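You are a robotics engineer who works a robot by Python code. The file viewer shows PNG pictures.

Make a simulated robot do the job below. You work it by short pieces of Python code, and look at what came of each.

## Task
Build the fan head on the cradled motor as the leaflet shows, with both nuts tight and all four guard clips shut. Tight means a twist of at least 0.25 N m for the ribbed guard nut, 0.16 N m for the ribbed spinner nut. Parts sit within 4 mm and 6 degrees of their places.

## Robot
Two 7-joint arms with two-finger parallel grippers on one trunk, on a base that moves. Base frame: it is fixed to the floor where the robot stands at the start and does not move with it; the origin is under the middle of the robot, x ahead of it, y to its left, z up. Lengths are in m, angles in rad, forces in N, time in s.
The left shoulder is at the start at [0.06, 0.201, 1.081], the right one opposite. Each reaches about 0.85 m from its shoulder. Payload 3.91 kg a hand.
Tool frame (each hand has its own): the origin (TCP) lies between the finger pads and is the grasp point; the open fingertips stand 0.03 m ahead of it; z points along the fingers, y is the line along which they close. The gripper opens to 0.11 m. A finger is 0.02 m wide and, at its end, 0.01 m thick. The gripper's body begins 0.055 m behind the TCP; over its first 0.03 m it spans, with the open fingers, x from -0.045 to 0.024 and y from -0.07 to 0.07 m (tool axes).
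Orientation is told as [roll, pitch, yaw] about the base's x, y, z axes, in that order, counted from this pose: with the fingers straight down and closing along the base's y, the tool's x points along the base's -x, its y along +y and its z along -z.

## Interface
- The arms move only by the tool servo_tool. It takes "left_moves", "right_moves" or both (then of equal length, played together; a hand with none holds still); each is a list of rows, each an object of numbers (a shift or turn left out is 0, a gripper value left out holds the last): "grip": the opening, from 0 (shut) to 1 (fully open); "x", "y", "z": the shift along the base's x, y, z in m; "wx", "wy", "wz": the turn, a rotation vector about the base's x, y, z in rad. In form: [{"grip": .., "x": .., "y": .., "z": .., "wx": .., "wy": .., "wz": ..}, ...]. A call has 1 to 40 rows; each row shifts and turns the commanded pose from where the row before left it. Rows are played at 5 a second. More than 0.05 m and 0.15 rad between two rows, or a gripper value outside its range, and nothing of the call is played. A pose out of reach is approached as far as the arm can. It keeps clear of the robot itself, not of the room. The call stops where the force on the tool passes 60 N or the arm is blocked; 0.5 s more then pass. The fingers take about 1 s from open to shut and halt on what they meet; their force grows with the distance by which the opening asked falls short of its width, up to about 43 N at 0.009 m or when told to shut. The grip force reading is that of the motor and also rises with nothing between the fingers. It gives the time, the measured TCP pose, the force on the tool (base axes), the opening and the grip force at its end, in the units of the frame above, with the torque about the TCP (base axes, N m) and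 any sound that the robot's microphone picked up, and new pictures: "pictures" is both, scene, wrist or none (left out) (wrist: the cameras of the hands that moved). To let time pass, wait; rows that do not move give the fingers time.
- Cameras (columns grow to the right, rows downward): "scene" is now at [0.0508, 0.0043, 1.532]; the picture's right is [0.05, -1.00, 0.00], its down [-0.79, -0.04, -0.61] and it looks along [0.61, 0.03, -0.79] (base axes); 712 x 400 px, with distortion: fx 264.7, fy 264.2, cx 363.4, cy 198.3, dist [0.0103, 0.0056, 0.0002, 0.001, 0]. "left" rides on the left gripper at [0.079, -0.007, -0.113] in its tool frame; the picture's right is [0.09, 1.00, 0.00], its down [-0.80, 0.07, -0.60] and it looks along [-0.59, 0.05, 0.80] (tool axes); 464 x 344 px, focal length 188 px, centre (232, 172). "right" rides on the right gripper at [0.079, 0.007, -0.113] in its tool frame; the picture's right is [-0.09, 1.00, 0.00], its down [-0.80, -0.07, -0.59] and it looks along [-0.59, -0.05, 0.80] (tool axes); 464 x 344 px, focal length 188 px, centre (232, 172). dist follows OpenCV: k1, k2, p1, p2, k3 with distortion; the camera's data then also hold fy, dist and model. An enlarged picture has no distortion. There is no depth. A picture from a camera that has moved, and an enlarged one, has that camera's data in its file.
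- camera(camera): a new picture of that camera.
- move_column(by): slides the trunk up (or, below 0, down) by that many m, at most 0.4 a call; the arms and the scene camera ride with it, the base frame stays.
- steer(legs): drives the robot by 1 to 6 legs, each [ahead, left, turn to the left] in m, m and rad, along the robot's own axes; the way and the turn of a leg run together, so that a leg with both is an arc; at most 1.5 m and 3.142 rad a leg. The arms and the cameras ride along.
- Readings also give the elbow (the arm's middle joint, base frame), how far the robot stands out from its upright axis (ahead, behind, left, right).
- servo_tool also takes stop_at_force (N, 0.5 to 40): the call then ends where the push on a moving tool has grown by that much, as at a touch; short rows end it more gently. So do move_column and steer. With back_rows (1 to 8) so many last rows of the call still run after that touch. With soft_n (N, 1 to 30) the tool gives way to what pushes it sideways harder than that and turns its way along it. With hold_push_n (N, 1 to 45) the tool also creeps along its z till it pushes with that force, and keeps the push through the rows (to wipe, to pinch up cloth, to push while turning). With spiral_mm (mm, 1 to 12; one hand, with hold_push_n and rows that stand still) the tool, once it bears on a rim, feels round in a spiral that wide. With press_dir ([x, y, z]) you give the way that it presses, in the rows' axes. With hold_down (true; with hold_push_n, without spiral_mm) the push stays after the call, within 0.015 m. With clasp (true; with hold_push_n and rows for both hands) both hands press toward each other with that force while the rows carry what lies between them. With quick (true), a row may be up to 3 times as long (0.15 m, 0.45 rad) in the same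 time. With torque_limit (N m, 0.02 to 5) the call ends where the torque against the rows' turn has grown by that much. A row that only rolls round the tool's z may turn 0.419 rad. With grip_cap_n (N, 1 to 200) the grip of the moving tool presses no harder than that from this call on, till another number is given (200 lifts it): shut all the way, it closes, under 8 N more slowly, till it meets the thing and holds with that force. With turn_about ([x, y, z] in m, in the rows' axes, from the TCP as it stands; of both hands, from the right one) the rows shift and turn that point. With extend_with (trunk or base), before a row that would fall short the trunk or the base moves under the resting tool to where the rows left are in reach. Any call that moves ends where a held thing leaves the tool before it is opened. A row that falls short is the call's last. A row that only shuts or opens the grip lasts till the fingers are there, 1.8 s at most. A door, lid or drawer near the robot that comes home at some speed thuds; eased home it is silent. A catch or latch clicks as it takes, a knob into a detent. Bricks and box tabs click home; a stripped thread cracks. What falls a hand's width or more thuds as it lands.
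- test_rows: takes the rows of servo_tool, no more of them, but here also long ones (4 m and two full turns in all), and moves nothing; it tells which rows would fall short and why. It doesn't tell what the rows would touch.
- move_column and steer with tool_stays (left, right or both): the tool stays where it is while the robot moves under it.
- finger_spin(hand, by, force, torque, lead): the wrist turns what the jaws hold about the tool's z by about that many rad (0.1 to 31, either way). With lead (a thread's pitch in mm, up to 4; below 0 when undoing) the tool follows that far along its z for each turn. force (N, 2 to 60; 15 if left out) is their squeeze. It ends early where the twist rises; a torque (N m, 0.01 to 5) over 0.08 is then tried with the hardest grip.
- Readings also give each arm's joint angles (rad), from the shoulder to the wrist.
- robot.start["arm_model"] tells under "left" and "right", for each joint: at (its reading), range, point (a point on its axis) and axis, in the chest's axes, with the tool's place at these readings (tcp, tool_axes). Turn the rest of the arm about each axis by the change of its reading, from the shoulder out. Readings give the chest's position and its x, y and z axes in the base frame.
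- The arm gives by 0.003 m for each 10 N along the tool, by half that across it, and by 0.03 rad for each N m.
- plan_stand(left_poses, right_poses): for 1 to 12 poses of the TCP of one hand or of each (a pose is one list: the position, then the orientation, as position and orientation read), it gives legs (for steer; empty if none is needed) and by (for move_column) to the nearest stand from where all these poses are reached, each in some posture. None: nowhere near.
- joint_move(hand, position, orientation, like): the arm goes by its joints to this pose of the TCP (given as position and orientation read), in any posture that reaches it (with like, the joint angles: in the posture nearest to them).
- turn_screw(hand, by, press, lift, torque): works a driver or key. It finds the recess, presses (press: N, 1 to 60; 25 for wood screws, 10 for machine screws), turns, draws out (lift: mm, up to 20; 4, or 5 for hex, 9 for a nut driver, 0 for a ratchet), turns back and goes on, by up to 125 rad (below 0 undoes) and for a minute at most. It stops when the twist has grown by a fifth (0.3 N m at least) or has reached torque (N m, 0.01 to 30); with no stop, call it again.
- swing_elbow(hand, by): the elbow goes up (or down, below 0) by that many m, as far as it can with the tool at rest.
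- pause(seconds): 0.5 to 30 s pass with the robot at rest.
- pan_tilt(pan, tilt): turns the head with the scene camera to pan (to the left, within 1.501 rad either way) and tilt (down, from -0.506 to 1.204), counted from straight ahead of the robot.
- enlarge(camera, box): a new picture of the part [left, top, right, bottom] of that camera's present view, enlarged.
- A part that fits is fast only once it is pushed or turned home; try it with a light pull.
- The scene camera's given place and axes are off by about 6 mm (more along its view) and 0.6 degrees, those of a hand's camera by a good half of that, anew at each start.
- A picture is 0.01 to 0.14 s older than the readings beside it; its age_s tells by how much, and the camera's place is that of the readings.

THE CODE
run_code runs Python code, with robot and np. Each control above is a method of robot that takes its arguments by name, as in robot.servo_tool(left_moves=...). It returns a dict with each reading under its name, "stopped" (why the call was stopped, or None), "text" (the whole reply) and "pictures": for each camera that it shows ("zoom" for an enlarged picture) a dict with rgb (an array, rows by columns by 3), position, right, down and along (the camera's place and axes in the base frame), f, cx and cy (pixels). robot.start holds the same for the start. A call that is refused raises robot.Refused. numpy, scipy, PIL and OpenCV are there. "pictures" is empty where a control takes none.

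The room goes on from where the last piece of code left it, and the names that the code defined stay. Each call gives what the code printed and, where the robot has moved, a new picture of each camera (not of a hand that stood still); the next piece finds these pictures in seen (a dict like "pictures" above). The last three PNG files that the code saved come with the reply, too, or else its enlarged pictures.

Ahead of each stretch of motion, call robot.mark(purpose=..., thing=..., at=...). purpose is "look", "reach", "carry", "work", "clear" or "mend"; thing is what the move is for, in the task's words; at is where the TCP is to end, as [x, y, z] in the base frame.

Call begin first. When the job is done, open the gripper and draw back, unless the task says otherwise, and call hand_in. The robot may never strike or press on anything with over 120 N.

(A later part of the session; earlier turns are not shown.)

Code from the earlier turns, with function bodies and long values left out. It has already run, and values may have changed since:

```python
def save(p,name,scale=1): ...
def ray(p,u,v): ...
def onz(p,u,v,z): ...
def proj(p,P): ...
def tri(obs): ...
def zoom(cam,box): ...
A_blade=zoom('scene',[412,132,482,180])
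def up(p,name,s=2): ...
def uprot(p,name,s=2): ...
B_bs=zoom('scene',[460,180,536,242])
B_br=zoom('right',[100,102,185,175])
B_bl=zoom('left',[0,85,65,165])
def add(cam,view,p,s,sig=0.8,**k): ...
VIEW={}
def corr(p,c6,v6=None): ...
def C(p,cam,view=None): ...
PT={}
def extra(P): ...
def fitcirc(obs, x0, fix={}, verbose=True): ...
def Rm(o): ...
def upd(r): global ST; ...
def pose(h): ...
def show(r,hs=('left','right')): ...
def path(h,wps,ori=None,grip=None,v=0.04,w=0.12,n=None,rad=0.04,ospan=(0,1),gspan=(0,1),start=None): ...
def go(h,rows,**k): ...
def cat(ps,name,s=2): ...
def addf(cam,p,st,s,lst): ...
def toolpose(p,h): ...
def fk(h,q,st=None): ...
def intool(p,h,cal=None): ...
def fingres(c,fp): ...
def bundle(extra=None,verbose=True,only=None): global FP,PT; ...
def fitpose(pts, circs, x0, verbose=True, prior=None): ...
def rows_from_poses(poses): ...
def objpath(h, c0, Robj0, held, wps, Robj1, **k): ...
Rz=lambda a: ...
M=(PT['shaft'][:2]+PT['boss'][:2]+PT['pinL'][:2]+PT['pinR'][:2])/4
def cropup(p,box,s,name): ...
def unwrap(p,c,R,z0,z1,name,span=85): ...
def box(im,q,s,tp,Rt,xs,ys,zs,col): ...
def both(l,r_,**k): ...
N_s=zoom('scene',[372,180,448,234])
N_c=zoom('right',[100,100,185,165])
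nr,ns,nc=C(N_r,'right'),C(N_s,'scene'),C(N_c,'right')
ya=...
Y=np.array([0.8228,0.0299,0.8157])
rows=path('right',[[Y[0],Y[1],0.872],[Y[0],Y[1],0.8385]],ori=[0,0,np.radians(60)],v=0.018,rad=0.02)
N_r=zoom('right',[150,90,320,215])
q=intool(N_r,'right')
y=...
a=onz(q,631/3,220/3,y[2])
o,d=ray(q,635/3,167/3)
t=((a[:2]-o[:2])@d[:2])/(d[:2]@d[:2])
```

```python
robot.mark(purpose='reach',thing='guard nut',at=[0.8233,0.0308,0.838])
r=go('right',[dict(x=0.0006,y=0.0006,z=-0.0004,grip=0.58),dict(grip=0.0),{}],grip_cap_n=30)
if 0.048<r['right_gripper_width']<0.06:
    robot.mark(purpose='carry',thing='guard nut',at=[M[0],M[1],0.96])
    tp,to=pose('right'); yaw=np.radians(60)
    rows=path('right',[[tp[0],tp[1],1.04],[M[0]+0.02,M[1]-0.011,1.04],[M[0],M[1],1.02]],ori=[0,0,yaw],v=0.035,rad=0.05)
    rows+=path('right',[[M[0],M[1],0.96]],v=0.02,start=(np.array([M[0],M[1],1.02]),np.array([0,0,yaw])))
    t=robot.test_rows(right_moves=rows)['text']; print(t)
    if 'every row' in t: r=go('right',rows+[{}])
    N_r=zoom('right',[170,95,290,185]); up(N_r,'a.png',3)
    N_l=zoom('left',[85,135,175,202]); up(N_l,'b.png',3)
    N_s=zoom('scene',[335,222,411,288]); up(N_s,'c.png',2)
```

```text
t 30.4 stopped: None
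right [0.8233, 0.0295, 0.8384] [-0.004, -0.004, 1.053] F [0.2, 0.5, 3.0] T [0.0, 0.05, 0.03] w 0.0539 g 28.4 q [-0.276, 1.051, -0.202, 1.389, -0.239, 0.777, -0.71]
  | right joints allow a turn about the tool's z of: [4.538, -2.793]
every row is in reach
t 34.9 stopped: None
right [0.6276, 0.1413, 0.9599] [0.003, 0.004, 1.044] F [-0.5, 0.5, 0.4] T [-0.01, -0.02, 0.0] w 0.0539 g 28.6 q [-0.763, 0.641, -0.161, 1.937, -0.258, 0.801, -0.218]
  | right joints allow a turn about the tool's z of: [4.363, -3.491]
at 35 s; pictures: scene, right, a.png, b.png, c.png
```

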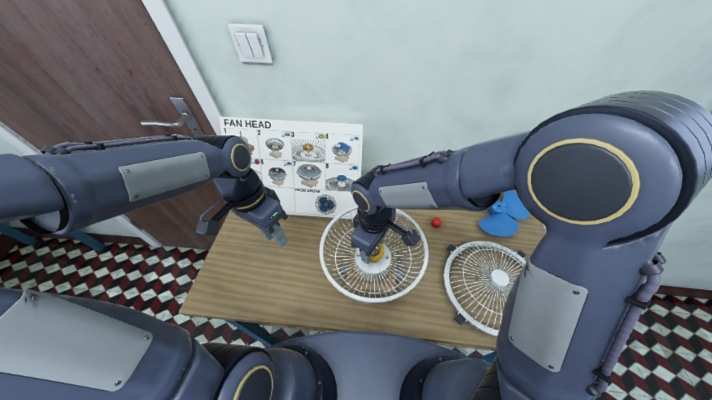

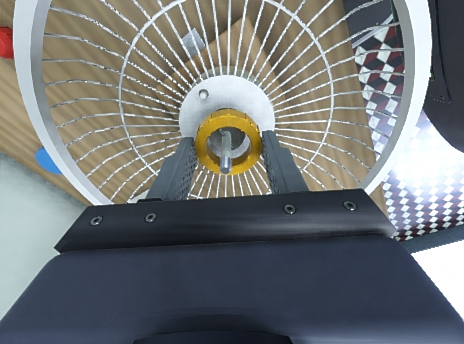

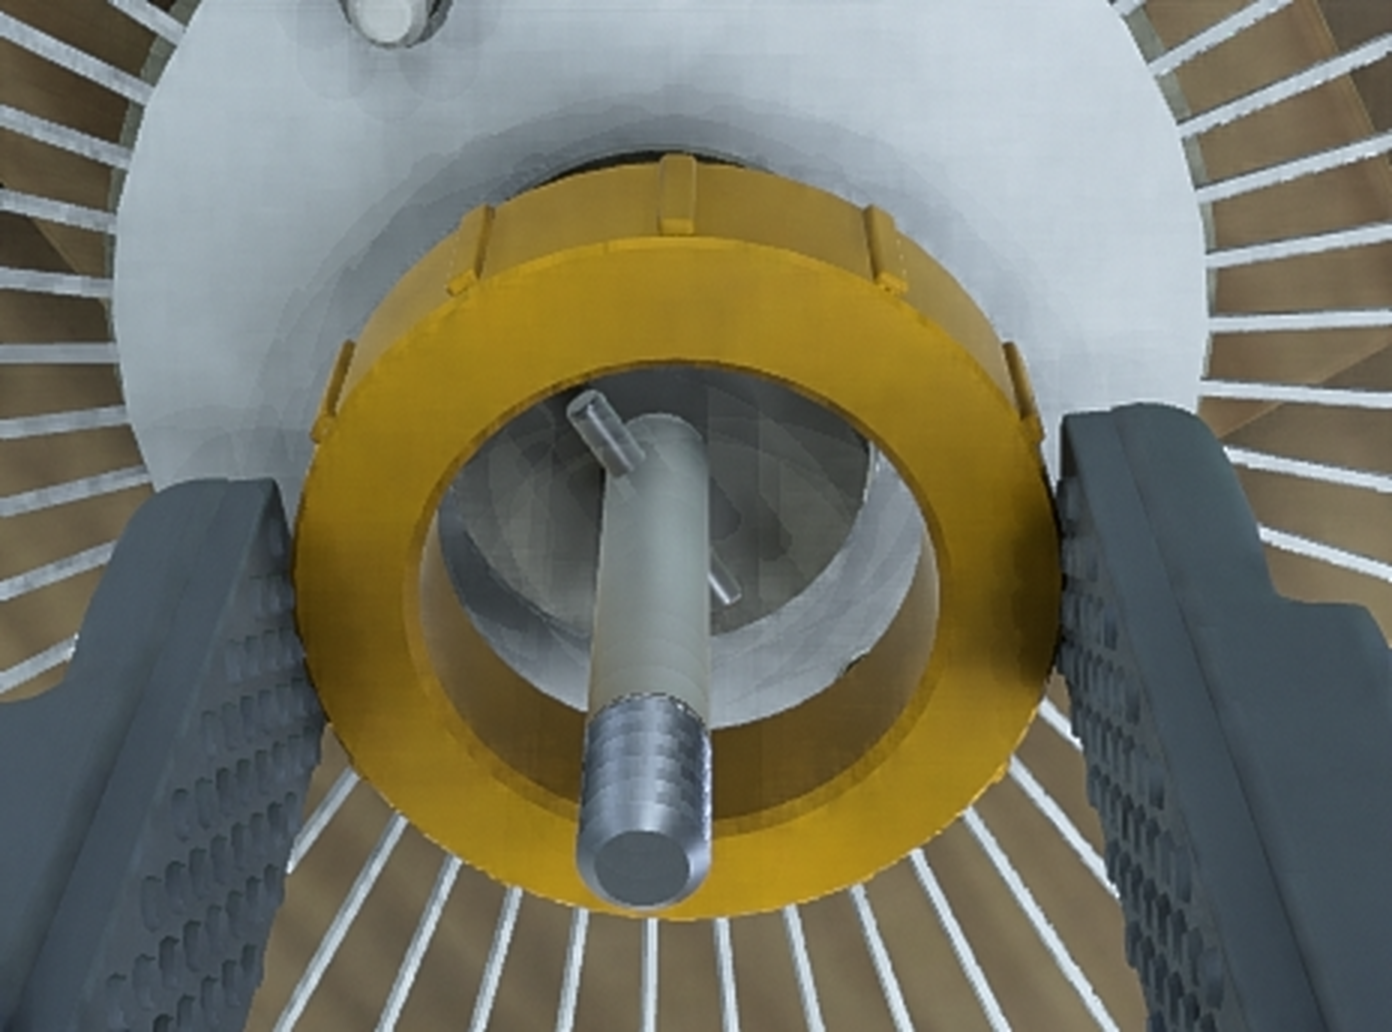

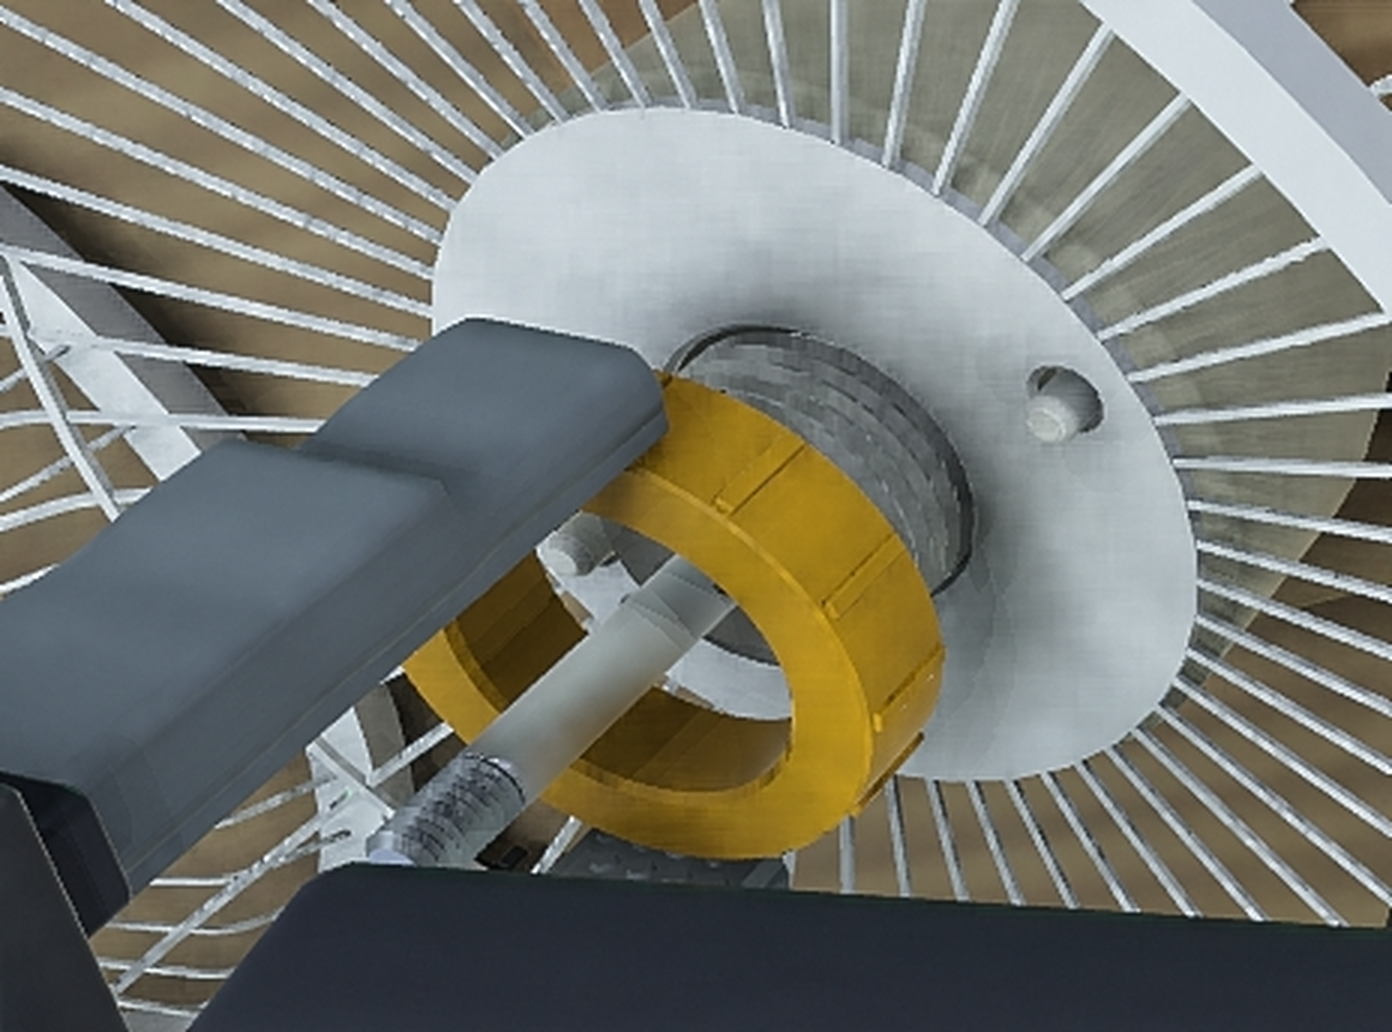

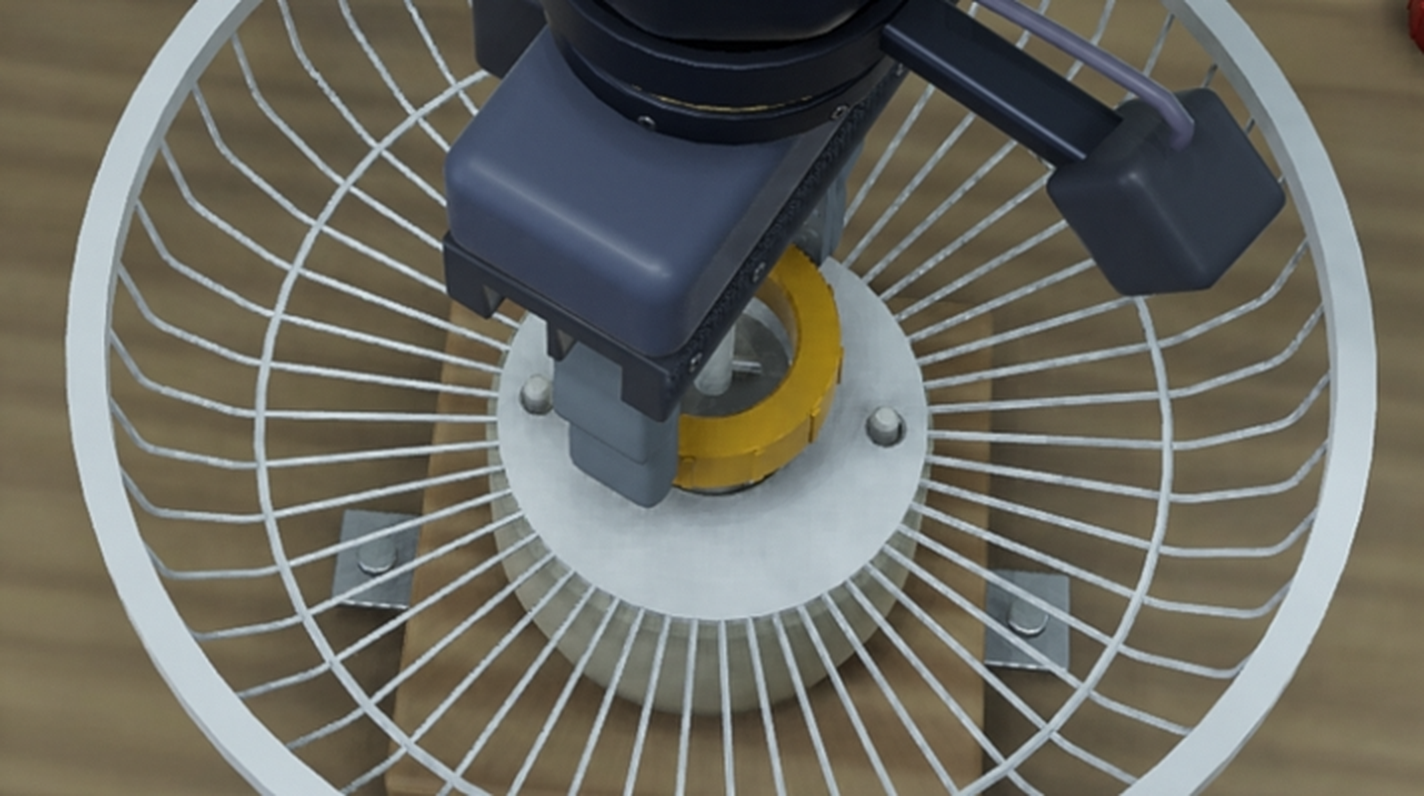

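```python
add('right','R5',N_r,3,1.0,shaft=(643,868),cpR=(585,403),pinR=(386,15))
add('left','L5',N_l,3,1.0,pinL=(1043,425),pinR=(559,560))
add('scene','S5',N_s,2,pinL=(538,387),pinR=(886,419),bLf=(345,510),bRf=(1069,575),bRn=(1069,669),scrL=(377,553),scrR=(1028,615))
bundle(extra,only=['shaft','boss','pinL','pinR','cpL','cpR','bLf'])
M=(PT['shaft'][:2]+PT['boss'][:2]+PT['pinL'][:2]+PT['pinR'][:2])/4
nr,nl,ns=C(N_r,'right','R5'),C(N_l,'left','L5'),C(N_s,'scene','S5')
top_r=[(297,580),(680,238),(1060,560),(690,919),(480,290),(890,295),(400,810),(970,820)]
c,R=fitpose([],[(nr,3,.0273,0,top_r),(nl,3,.0273,0,[(620,474),(725,520),(825,625),(868,740),(760,858),(600,825),(405,672)]),(ns,2,.0273,0,[(680,457),(760,450),(815,405),(838,335),(800,253)])],[0.628,0.139,0.936,0,0,0],prior=lambda x:[x[5]*100])
print('M',M,'offset',c[:2]-M)
q=intool(N_r,'right'); fitcirc([(q,3,top_r)],[0,0,0.023,0.0273],{3:0.0273})
print(VIEW['R5'],toolpose(N_r,'right'))
```

```text
cost 39.2708073189246 n 221 FP [-0.0002  0.0007 -0.0006]
[('S0', 'scrL', array([ 1.4, -3. ])), ('L0', 'bLf', array([-1.5, -1.2]))]
scene [-0.001  -0.001   0.0093  0.0013 -0.005   0.    ] [0.001  0.0012 0.0014 0.0017 0.0016 0.0013]
left [-0.0006 -0.0001 -0.0001  0.0022 -0.0038  0.0018] [0.0004 0.0006 0.0012 0.0017 0.0016 0.0013]
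right [ 0.0026  0.0007  0.0048 -0.006   0.0016 -0.0001] [0.0003 0.0006 0.0012 0.0017 0.0015 0.0013]
bLf [0.6445 0.2251 0.8027] [0.0007 0.0005 0.0014]
boss [0.6287 0.139  0.9132] [0.0006 0.0004 0.0013]
cpL [0.6295 0.1487 0.9209] [0.0006 0.0004 0.0013]
cpR [0.6286 0.1291 0.9212] [0.0006 0.0004 0.0013]
pinL [0.6306 0.176  0.9027] [0.0006 0.0004 0.0013]
pinR [0.6271 0.102  0.9026] [0.0006 0.0004 0.0013]
shaft [0.6289 0.139  0.9683] [0.0006 0.0004 0.0012]
centre [0.628  0.1413 0.9359] euler deg [0.5004 0.705  0.0031] axis [ 0.0123 -0.0087  0.9999] rms 0.28
M [0.6288 0.139 ] offset [-0.0008  0.0023]
[-0.0009  0.0002  0.0243  0.0273] rms mm 0.31
[ 0.0005  0.0007 -0.0001 -0.0002  0.0003  0.0002] (array([0.6279, 0.1395, 0.9602]), array([0.0036, 0.0041, 1.0444]))
at 35 s; pictures: none, as the robot has not moved
```

```python
robot.mark(purpose='carry',thing='guard nut',at=[M[0],M[1],0.947])
rows=[dict(x=0.0007,y=-0.0022,z=-0.002,wx=-0.004,wy=-0.005),dict(z=-0.003),dict(z=-0.002)]+[dict(z=-0.0012)]*9
r=go('right',rows,stop_at_force=4)
N_r=zoom('right',[170,95,290,185]); up(N_r,'a.png',2)
N_l=zoom('left',[85,135,175,202]); up(N_l,'b.png',2)
```

```text
t 37.5 stopped: None
right [0.6279, 0.1375, 0.9453] [-0.006, 0.004, 1.042] F [1.2, 2.1, 2.9] T [0.06, 0.1, -0.02] w 0.0539 g 28.4 q [-0.759, 0.672, -0.169, 1.955, -0.274, 0.745, -0.208]
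  | right joints allow a turn about the tool's z of: [4.363, -3.491]
at 38 s; pictures: scene, right, a.png, b.png
```

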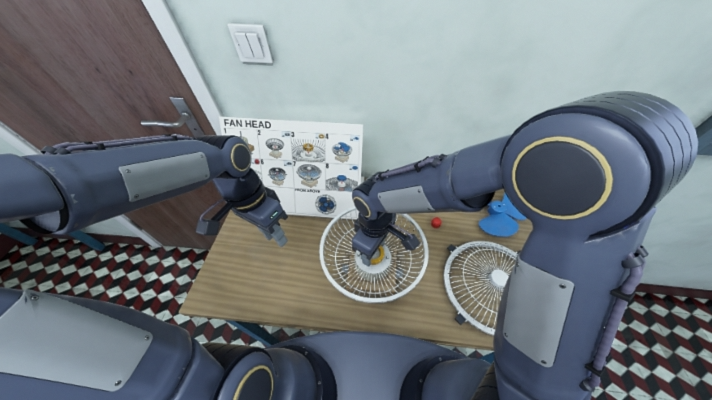

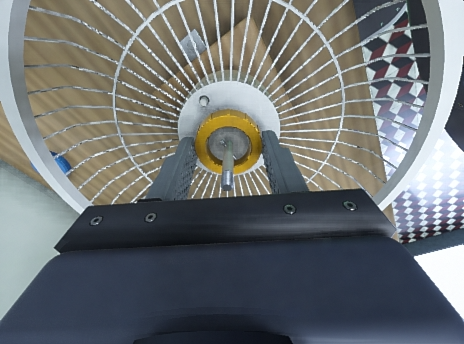

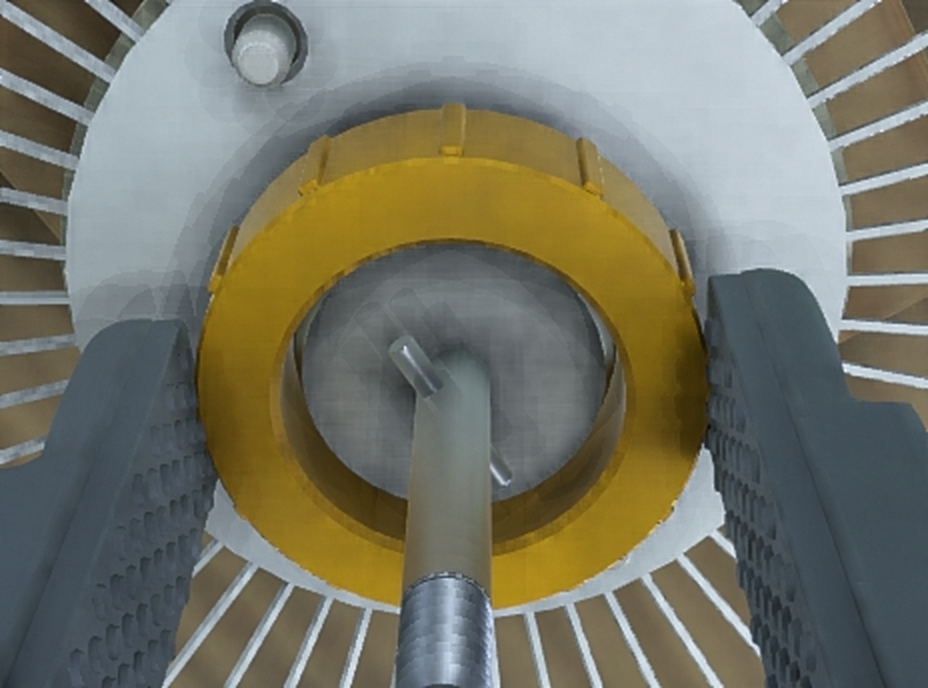

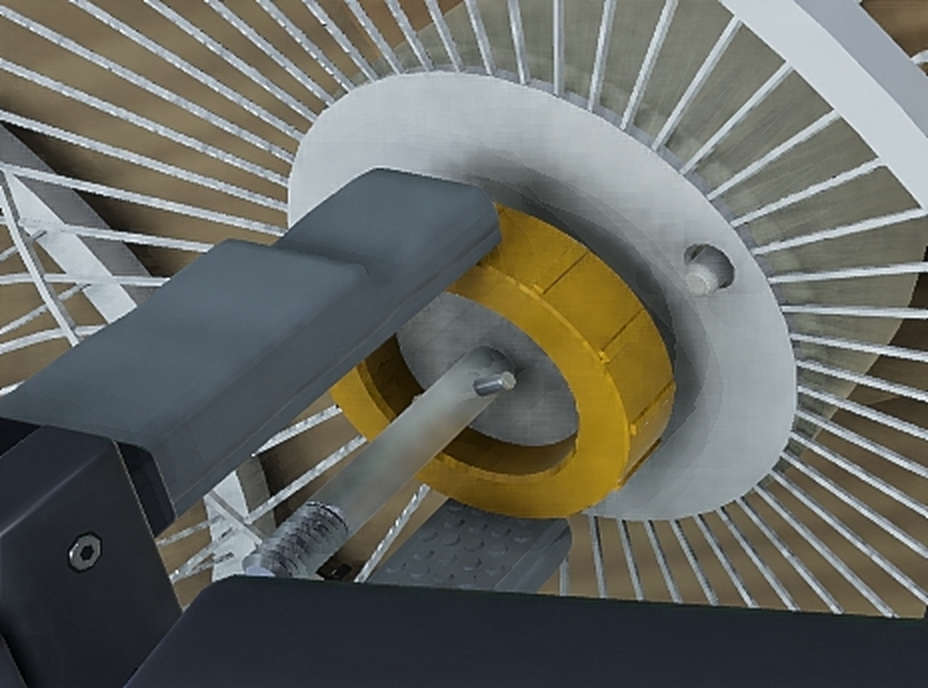

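```python
robot.mark(purpose='work',thing='guard nut',at=[M[0],M[1],0.942])
r=upd(robot.finger_spin(hand='right',by=6.3,force=15,lead=3.0)); show(r,('right',))
N_r=zoom('right',[170,95,290,185]); up(N_r,'a.png',2)
N_l=zoom('left',[85,135,175,202]); up(N_l,'b.png',2)
```

```text
t 55.5 stopped: None
right [0.6284, 0.1402, 0.9426] [0.004, -0.002, -2.112] F [-1.3, -0.7, -0.6] T [0.01, 0.0, 0.01] w 0.069 g 0.1 q [-1.281, 0.899, -0.88, 1.95, 0.499, 0.798, 2.276]
  | fingers rolled: 6.301
  | strokes: 3
at 56 s; pictures: scene, right, a.png, b.png
```

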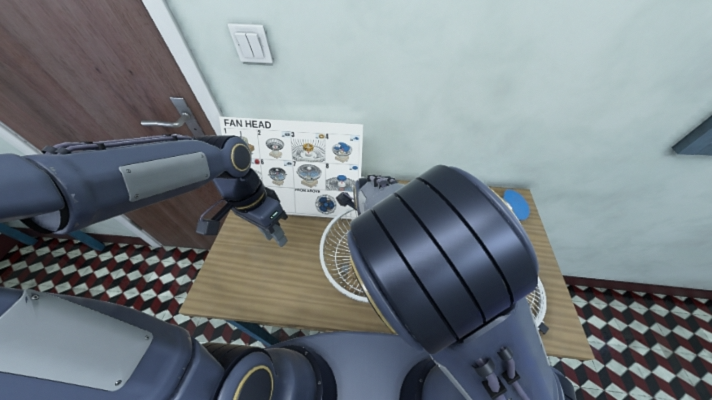

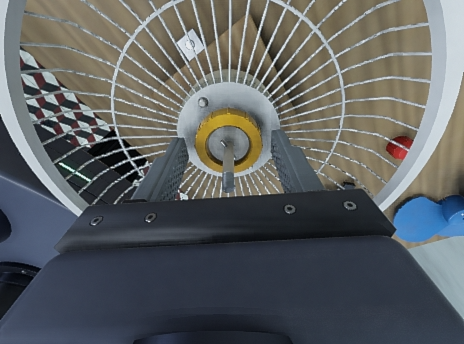

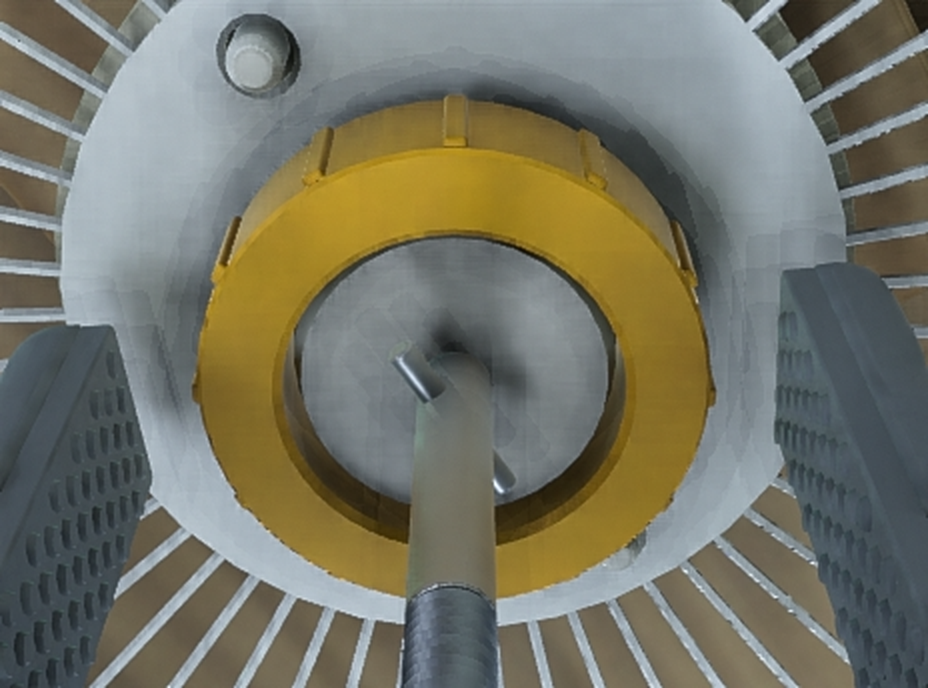

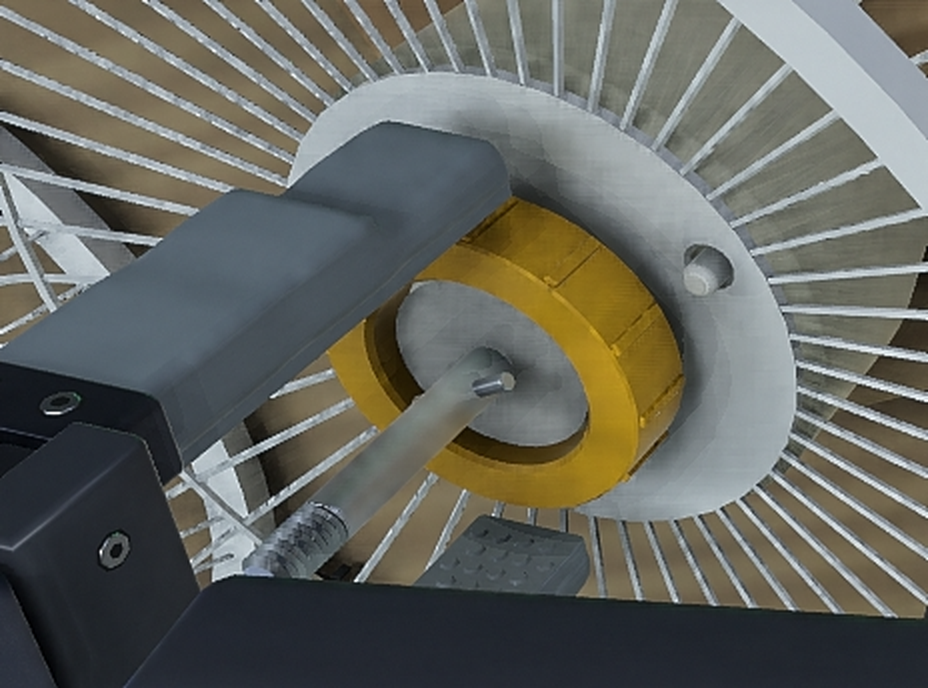

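```python
q=C(N_r,'right'); 
sh=fitcirc([(q,2,[(298,365),(612,345),(330,450),(580,440)])],[0.628,0.139,0.9132,0.0168],{2:0.9132})
y=fitcirc([(q,2,[(198,380),(452,149),(708,370),(520,594),(380,590),(300,190),(620,205)])],[0.628,0.139,0.918,0.0273],{3:0.0273})
print(r['right_elbow'])
robot.mark(purpose='work',thing='guard nut',at=[M[0],M[1],0.935])
r=upd(robot.finger_spin(hand='right',by=21,force=15,lead=3.0,torque=0.36)); show(r,('right',))
N_r=zoom('right',[170,95,290,185]); up(N_r,'a.png',2)
N_l=zoom('left',[85,135,175,202]); up(N_l,'b.png',2)
```

```text
[0.628  0.1396 0.9132 0.0171] rms mm 0.28
[0.6271 0.1383 0.9171 0.0273] rms mm 0.1
[0.4055, 0.1026, 1.3637]
t 108.5 stopped: the twist at the wrist rose to the torque asked for
right [0.6292, 0.1382, 0.9402] [-0.014, -0.006, -1.571] F [0.7, -0.3, 0.4] T [-0.03, -0.02, -0.02] w 0.0689 g 0.0 q [-1.15, 0.819, -0.7, 1.943, 0.297, 0.757, 1.902]
  | fingers rolled: 9.442
  | strokes: 6
  | stopped: the twist at the wrist rose to the torque asked for
at 109 s; pictures: scene, right, a.png, b.png
```

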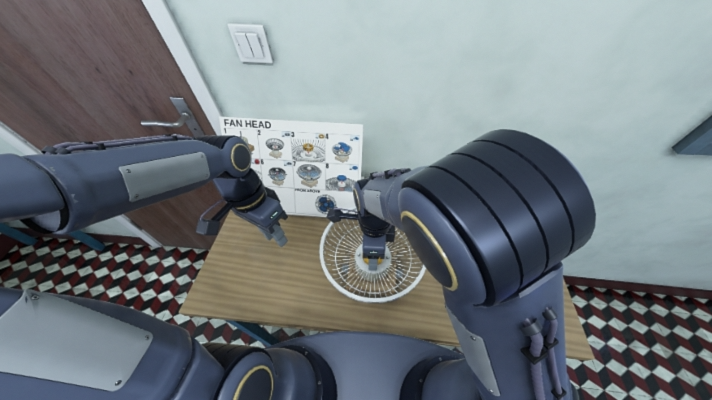

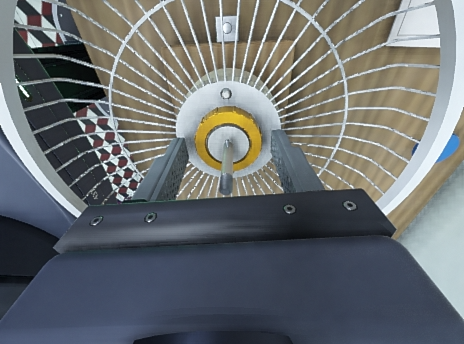

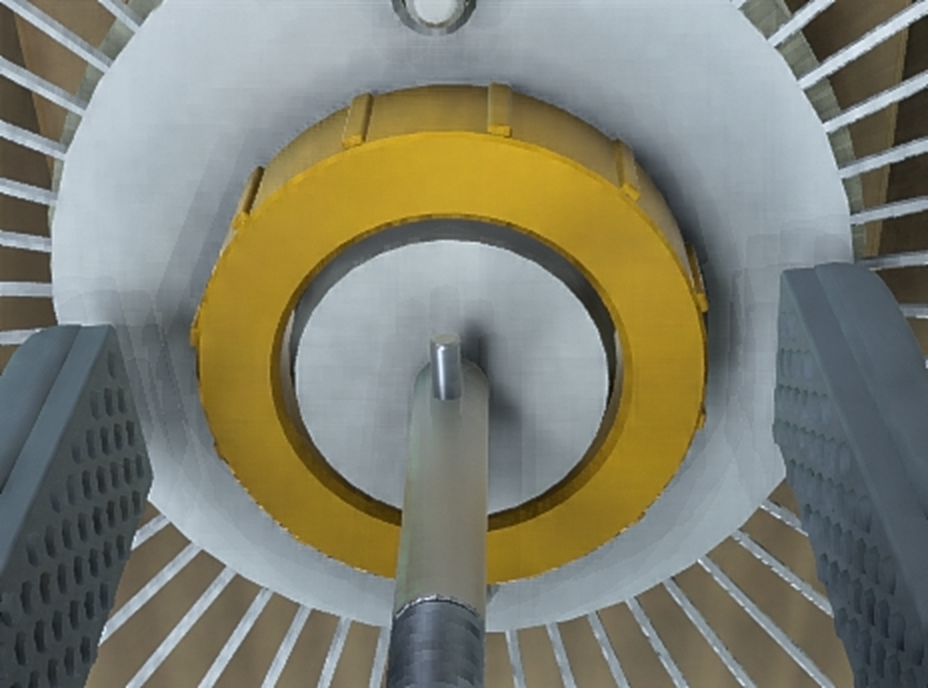

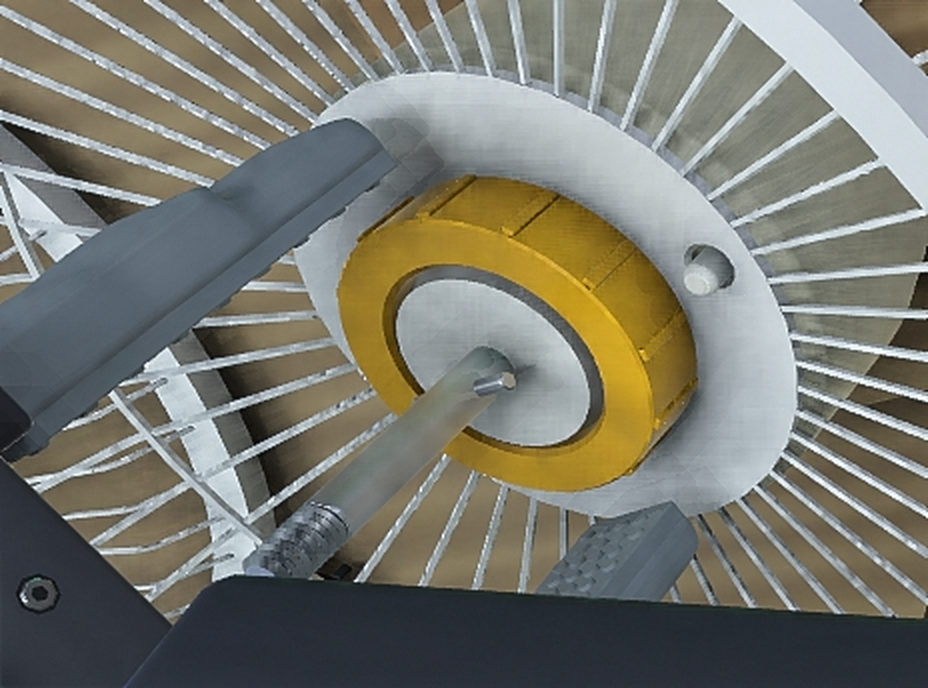

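```python
add('right','R7',N_r,2,1.0,cpL=(445,341),pinL=(432,3))
add('left','L7',N_l,2,1.0,pinL=(696,283),cpL=(508,381))
bundle(extra,only=['shaft','boss','pinL','cpL'])
nr,nl=C(N_r,'right','R7'),C(N_l,'left','L7')
print('boss');b=fitcirc([(nr,2,[(298,375),(450,240),(608,370),(380,508),(520,505)]),(nl,2,[(396,325),(445,279),(590,400),(540,446),(530,311)])],[0.628,0.139,0.9132,0.0168])
print('nut top');y=fitcirc([(nr,2,[(199,370),(450,131),(705,360),(520,579),(380,576),(290,183),(610,184)]),(nl,2,[(337,292),(425,219),(653,410),(565,491),(560,265),(450,460)])],[0.628,0.139,0.913,0.0273])
print('nut bottom');fitcirc([(nr,2,[(440,85),(560,105),(320,116)]),(nl,2,[(490,176),(600,219),(680,315),(696,370)])],[0.628,0.139,0.899,0.0273],{0:y[0],1:y[1],3:y[3]})
print('plate');fitcirc([(nr,2,[(51,265),(852,250),(118,50),(790,80),(520,627),(350,614)]),(nl,2,[(440,72),(560,90),(720,213),(797,385),(740,500)])],[0.628,0.139,0.897,0.0457])
```

```text
cost 40.73237853857479 n 229 FP [-0.0002  0.0011 -0.0003]
[('S0', 'scrL', array([ 1.3, -3.1])), ('L0', 'bLf', array([-1.5, -1.2]))]
scene [-0.0011 -0.0009  0.0085  0.0014 -0.0046  0.    ] [0.001  0.0012 0.0013 0.0017 0.0015 0.0013]
left [-0.0006 -0.0001 -0.001   0.0023 -0.0044  0.0017] [0.0004 0.0006 0.0011 0.0017 0.0016 0.0013]
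right [ 0.0027  0.0007  0.0038 -0.006   0.0012 -0.0001] [0.0003 0.0006 0.001  0.0017 0.0014 0.0013]
boss [0.628  0.1389 0.914 ] [0.0004 0.0004 0.0012]
cpL [0.6289 0.1485 0.9216] [0.0004 0.0004 0.0011]
pinL [0.6299 0.1758 0.9035] [0.0004 0.0003 0.0011]
shaft [0.6283 0.1388 0.9691] [0.0004 0.0003 0.0011]
boss
[0.6285 0.1386 0.9138 0.0168] rms mm 0.32
nut top
[0.6284 0.1387 0.9128 0.0275] rms mm 0.27
nut bottom
[0.6284 0.1387 0.8992 0.0275] rms mm 0.43
plate
[0.6279 0.1386 0.8979 0.0459] rms mm 0.46
at 109 s; pictures: none, as the robot has not moved
```

```python
bs=C(B_bs,'scene','S1');ba=C(A_blade,'scene','S0');bl=C(B_bl,'left','L1');br=C(B_br,'right','R1')
BH=PT['bh']; print(BH,PT['mL'],PT['mR'],np.degrees(np.arctan2(*(PT['mL']-PT['mR'])[[1,0]])))
def oncyl(p,u,v,c,R,far=False):
    o,d=ray(p,u,v); a=d[:2]@d[:2]; b=2*(o[:2]-c[:2])@d[:2]; cc=(o[:2]-c[:2])@(o[:2]-c[:2])-R*R
    t=(-b+(1 if far else -1)*np.sqrt(max(b*b-4*a*cc,0)))/2/a; return o+d*t
def pol(X,c=None):
    c=BH if c is None else c
    return 'R %.4f ang %.1f dz %.4f'%(np.linalg.norm(X[:2]-c[:2]),np.degrees(np.arctan2(*(X-c)[[1,0]]))%360,X[2]-c[2])
for n,p,u,v in [('hi',bs,785,412),('mid',bs,720,434),('lo',bs,632,440),('hi',ba,722,342),('mid',ba,640,380),('lo',ba,552,402),('slot',bs,597,416),('bottom',bs,612,449)]:
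    print(n,pol(oncyl(p,u/2,v/2,BH,0.0235)))
for n,a,b in [('near-left',(470,535),(384,505)),('near right',(970,572),(884,478)),('right low',(1008,514),(968,465)),('right',(1111,420),(1091,365))]:
    print(n,pol(tri([(bs,a[0]/2,a[1]/2),(ba,b[0]/2,b[1]/2)])[0]))
up(B_bl,'a.png',2); up(B_br,'b.png',2)
```

```text
[ 0.8542 -0.2612  0.8373] [ 0.8493 -0.2452  0.8373] [ 0.8594 -0.2769  0.8373] 107.70883907267186
hi R 0.0235 ang 204.6 dz -0.0047
mid R 0.0235 ang 171.5 dz -0.0125
lo R 0.0235 ang 131.2 dz -0.0275
hi R 0.0235 ang 204.7 dz -0.0040
mid R 0.0235 ang 163.9 dz -0.0155
lo R 0.0235 ang 115.2 dz -0.0348
slot R 0.0235 ang 103.9 dz -0.0313
bottom R 0.0235 ang 124.2 dz -0.0350
near-left R 0.0734 ang 123.2 dz -0.0394
near right R 0.0799 ang 207.9 dz 0.0014
right low R 0.0786 ang 245.4 dz -0.0290
right R 0.1011 ang 265.1 dz -0.0193
at 109 s; pictures: a.png, b.png
```

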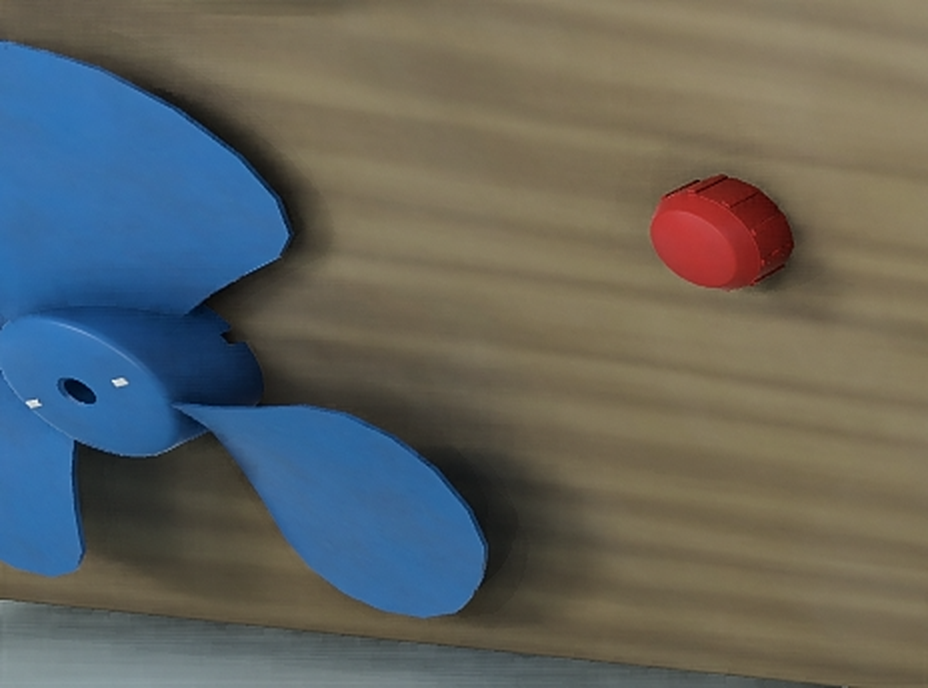

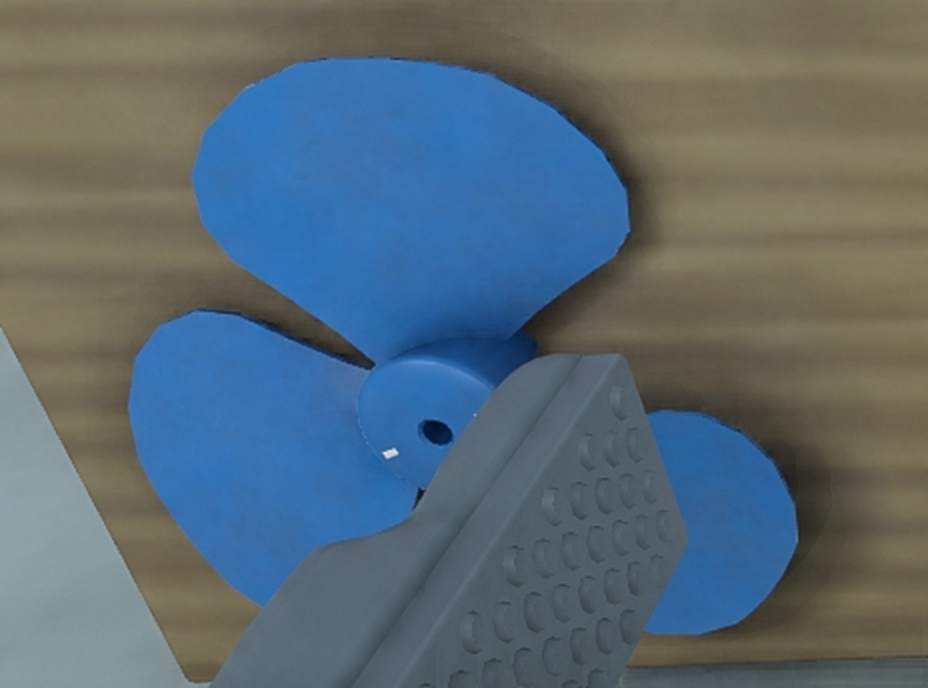

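```python
tp,to=pose('right'); thB=np.arctan2(*(PT['mL']-PT['mR'])[[1,0]]); yawB=thB-np.pi/2+np.radians(1.0)
robot.mark(purpose='clear',thing='guard nut',at=[tp[0],tp[1],1.03])
rows=path('right',[[tp[0],tp[1],1.035],[0.80,-0.18,1.01],[BH[0],BH[1],0.95],[BH[0],BH[1],0.895]],ori=[0,0,yawB],grip=0.6,v=0.04,rad=0.04,ospan=(0.1,0.85),gspan=(0.3,0.8))
t=robot.test_rows(right_moves=rows)['text']; print(len(rows),t)
robot.mark(purpose='reach',thing='blade',at=[BH[0],BH[1],0.895])
if 'every row' in t: r=go('right',rows+[{}])
P_r=zoom('right',[170,65,290,155]); up(P_r,'a.png',3)
```

```text
25 every row is in reach
t 114.0 stopped: None
right [0.8526, -0.2608, 0.8939] [0.003, -0.002, 0.331] F [0.8, 0.0, -0.1] T [0.02, 0.02, 0.02] w 0.0669 g 0.2 q [0.166, 0.922, -0.339, 1.079, -0.063, 1.044, -0.661]
  | right joints allow a turn about the tool's z of: [4.189, -2.618]
at 114 s; pictures: scene, right, a.png
```

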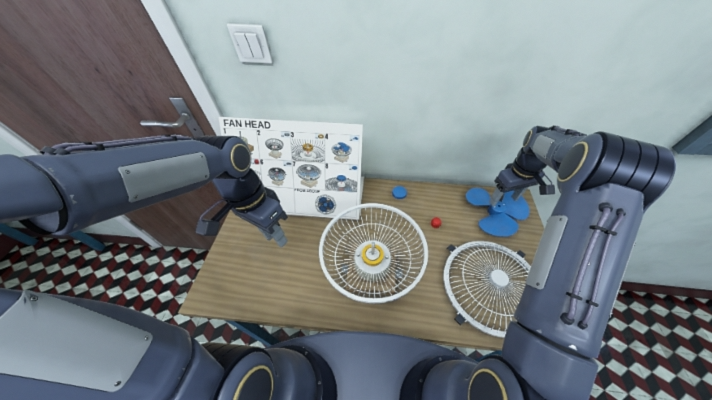

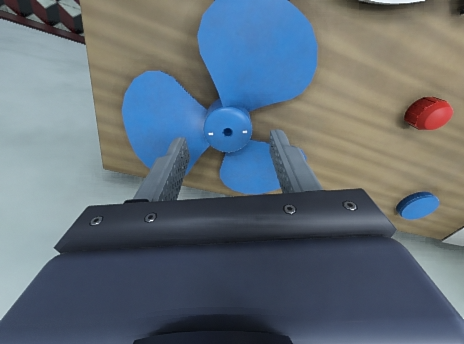

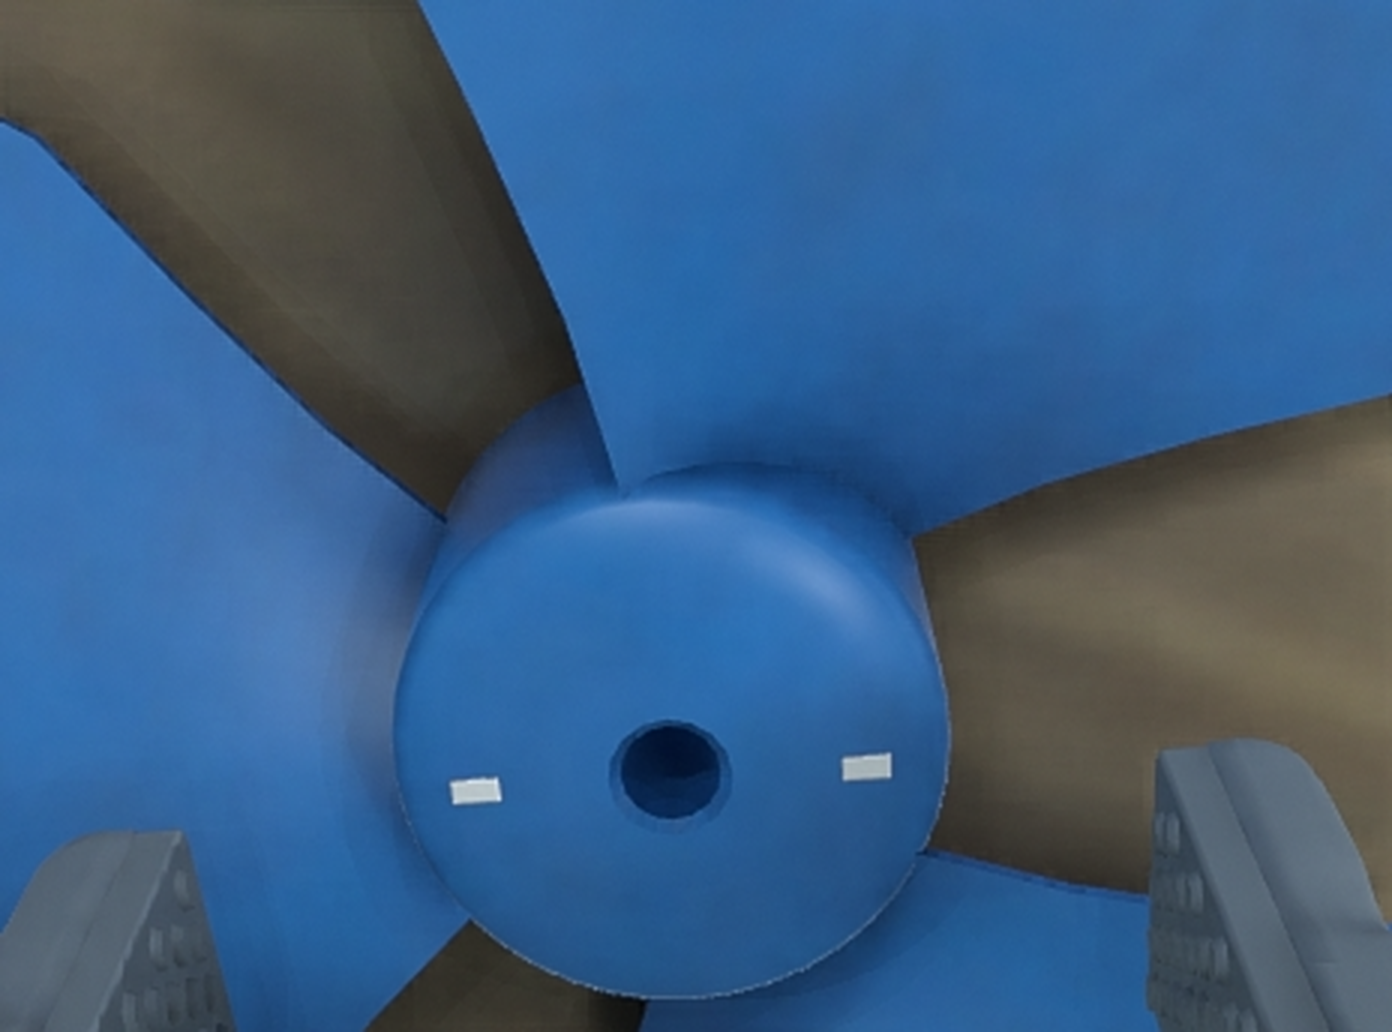

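```python
add('right','R8',P_r,3,1.0,bh=(671,776),mL=(867,767),mR=(476,791))
bundle(extra,only=['shaft','bh','mL','mR','red','cap','fh'])
BH=PT['bh']; pr=C(P_r,'right','R8'); print(VIEW['R8'])
q=intool(P_r,'right'); tp,to=toolpose(P_r,'right'); print(tp,to)
zt=tp[2]-BH[2]
for u,v in [(671,776),(867,767),(476,791)]: print(onz(q,u/3,v/3,zt))
fitcirc([(pr,3,[(393,740),(950,740),(680,999),(470,918),(918,855)])],[BH[0],BH[1],BH[2]-0.003,0.0235],{0:BH[0],1:BH[1]})
for n,u,v in [('hi',622,494),('',750,463),('',850,485),('lo',913,538),('lo',445,520)]: print(n,pol(oncyl(pr,u/3,v/3,BH,0.0235)))
for u,v in [(928,852),(1040,878),(1148,897),(469,919),(420,970)]: print(pol(onz(pr,u/3,v/3,BH[2]-0.003)))
print(np.degrees(np.arctan2(*(PT['mL']-PT['mR'])[[1,0]])))
```

```text
cost 41.46320542256612 n 235 FP [-0.0002  0.0011 -0.0003]
[('S0', 'scrL', array([ 1.3, -3.1])), ('L0', 'bLf', array([-1.5, -1.2]))]
scene [-0.0012 -0.0009  0.0081  0.0013 -0.0043  0.0002] [0.001  0.0012 0.0012 0.0016 0.0014 0.0012]
left [-0.0005 -0.0001 -0.001   0.0023 -0.0044  0.0018] [0.0004 0.0006 0.0011 0.0017 0.0015 0.0012]
right [ 0.0028  0.0007  0.0037 -0.006   0.001  -0.0002] [0.0003 0.0006 0.001  0.0016 0.0014 0.0012]
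bh [ 0.8548 -0.262   0.8366] [0.0008 0.0006 0.0014]
cap [0.9185 0.0511 0.8123] [0.0013 0.0005 0.0018]
fh [ 0.6041 -0.1902  0.8597] [0.0006 0.0006 0.0013]
mL [ 0.8501 -0.2461  0.8365] [0.0008 0.0006 0.0014]
mR [ 0.86   -0.2776  0.8366] [0.0008 0.0006 0.0015]
red [ 0.7964 -0.0601  0.8242] [0.0007 0.0005 0.0013]
shaft [0.6283 0.1387 0.969 ] [0.0004 0.0003 0.0011]
[ 0.0003  0.     -0.     -0.      0.0002  0.    ]
[ 0.8529 -0.2618  0.8937] [ 0.0025 -0.0011  0.33  ]
[-0.0016 -0.0012  0.0571]
[-0.0023  0.0152  0.0571]
[-0.0015 -0.0177  0.0571]
[ 0.8548 -0.262   0.8334  0.0236] rms mm 0.13
hi R 0.0235 ang 202.4 dz -0.0011
 R 0.0235 ang 177.5 dz -0.0108
 R 0.0235 ang 152.7 dz -0.0202
lo R 0.0238 ang 118.9 dz -0.0399
lo R 0.0236 ang 263.8 dz -0.0397
R 0.0239 ang 82.7 dz -0.0030
R 0.0342 ang 84.8 dz -0.0030
R 0.0441 ang 86.6 dz -0.0030
R 0.0237 ang 323.6 dz -0.0030
R 0.0308 ang 325.3 dz -0.0030
107.41514482651151
at 114 s; pictures: none, as the robot has not moved
```

```python
tp,to=pose('right'); tgt=tp+np.array([-0.002,-0.0014,-0.0374])
robot.mark(purpose='reach',thing='blade',at=tgt.tolist())
rows=path('right',[tgt+[0,0,0.014],tgt],ori=[0,0,np.radians(12)],v=0.006,rad=0.005,ospan=(0,0.6))
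r=go('right',rows,stop_at_force=3)
if r['stopped'] is None:
    r=go('right',[dict(grip=0.5),dict(grip=0.0),{}],grip_cap_n=35)
P_r=zoom('right',[170,95,290,185]); up(P_r,'a.png',3)
```

```text
t 117.1 stopped: None
right [0.8528, -0.2616, 0.8539] [0.001, 0.007, 0.206] F [-0.3, 0.1, 0.1] T [0.02, -0.01, -0.01] w 0.0669 g 0.1 q [0.164, 0.995, -0.389, 1.082, -0.005, 0.974, -0.569]
  | right joints allow a turn about the tool's z of: [4.014, -2.793]
t 118.7 stopped: None
right [0.8531, -0.2614, 0.8543] [0.002, 0.007, 0.206] F [0.8, 0.8, 0.0] T [0.0, 0.04, 0.0] w 0.047 g 33.5 q [0.164, 0.995, -0.387, 1.08, -0.005, 0.977, -0.569]
  | right joints allow a turn about the tool's z of: [4.014, -2.793]
at 119 s; pictures: scene, right, a.png
```

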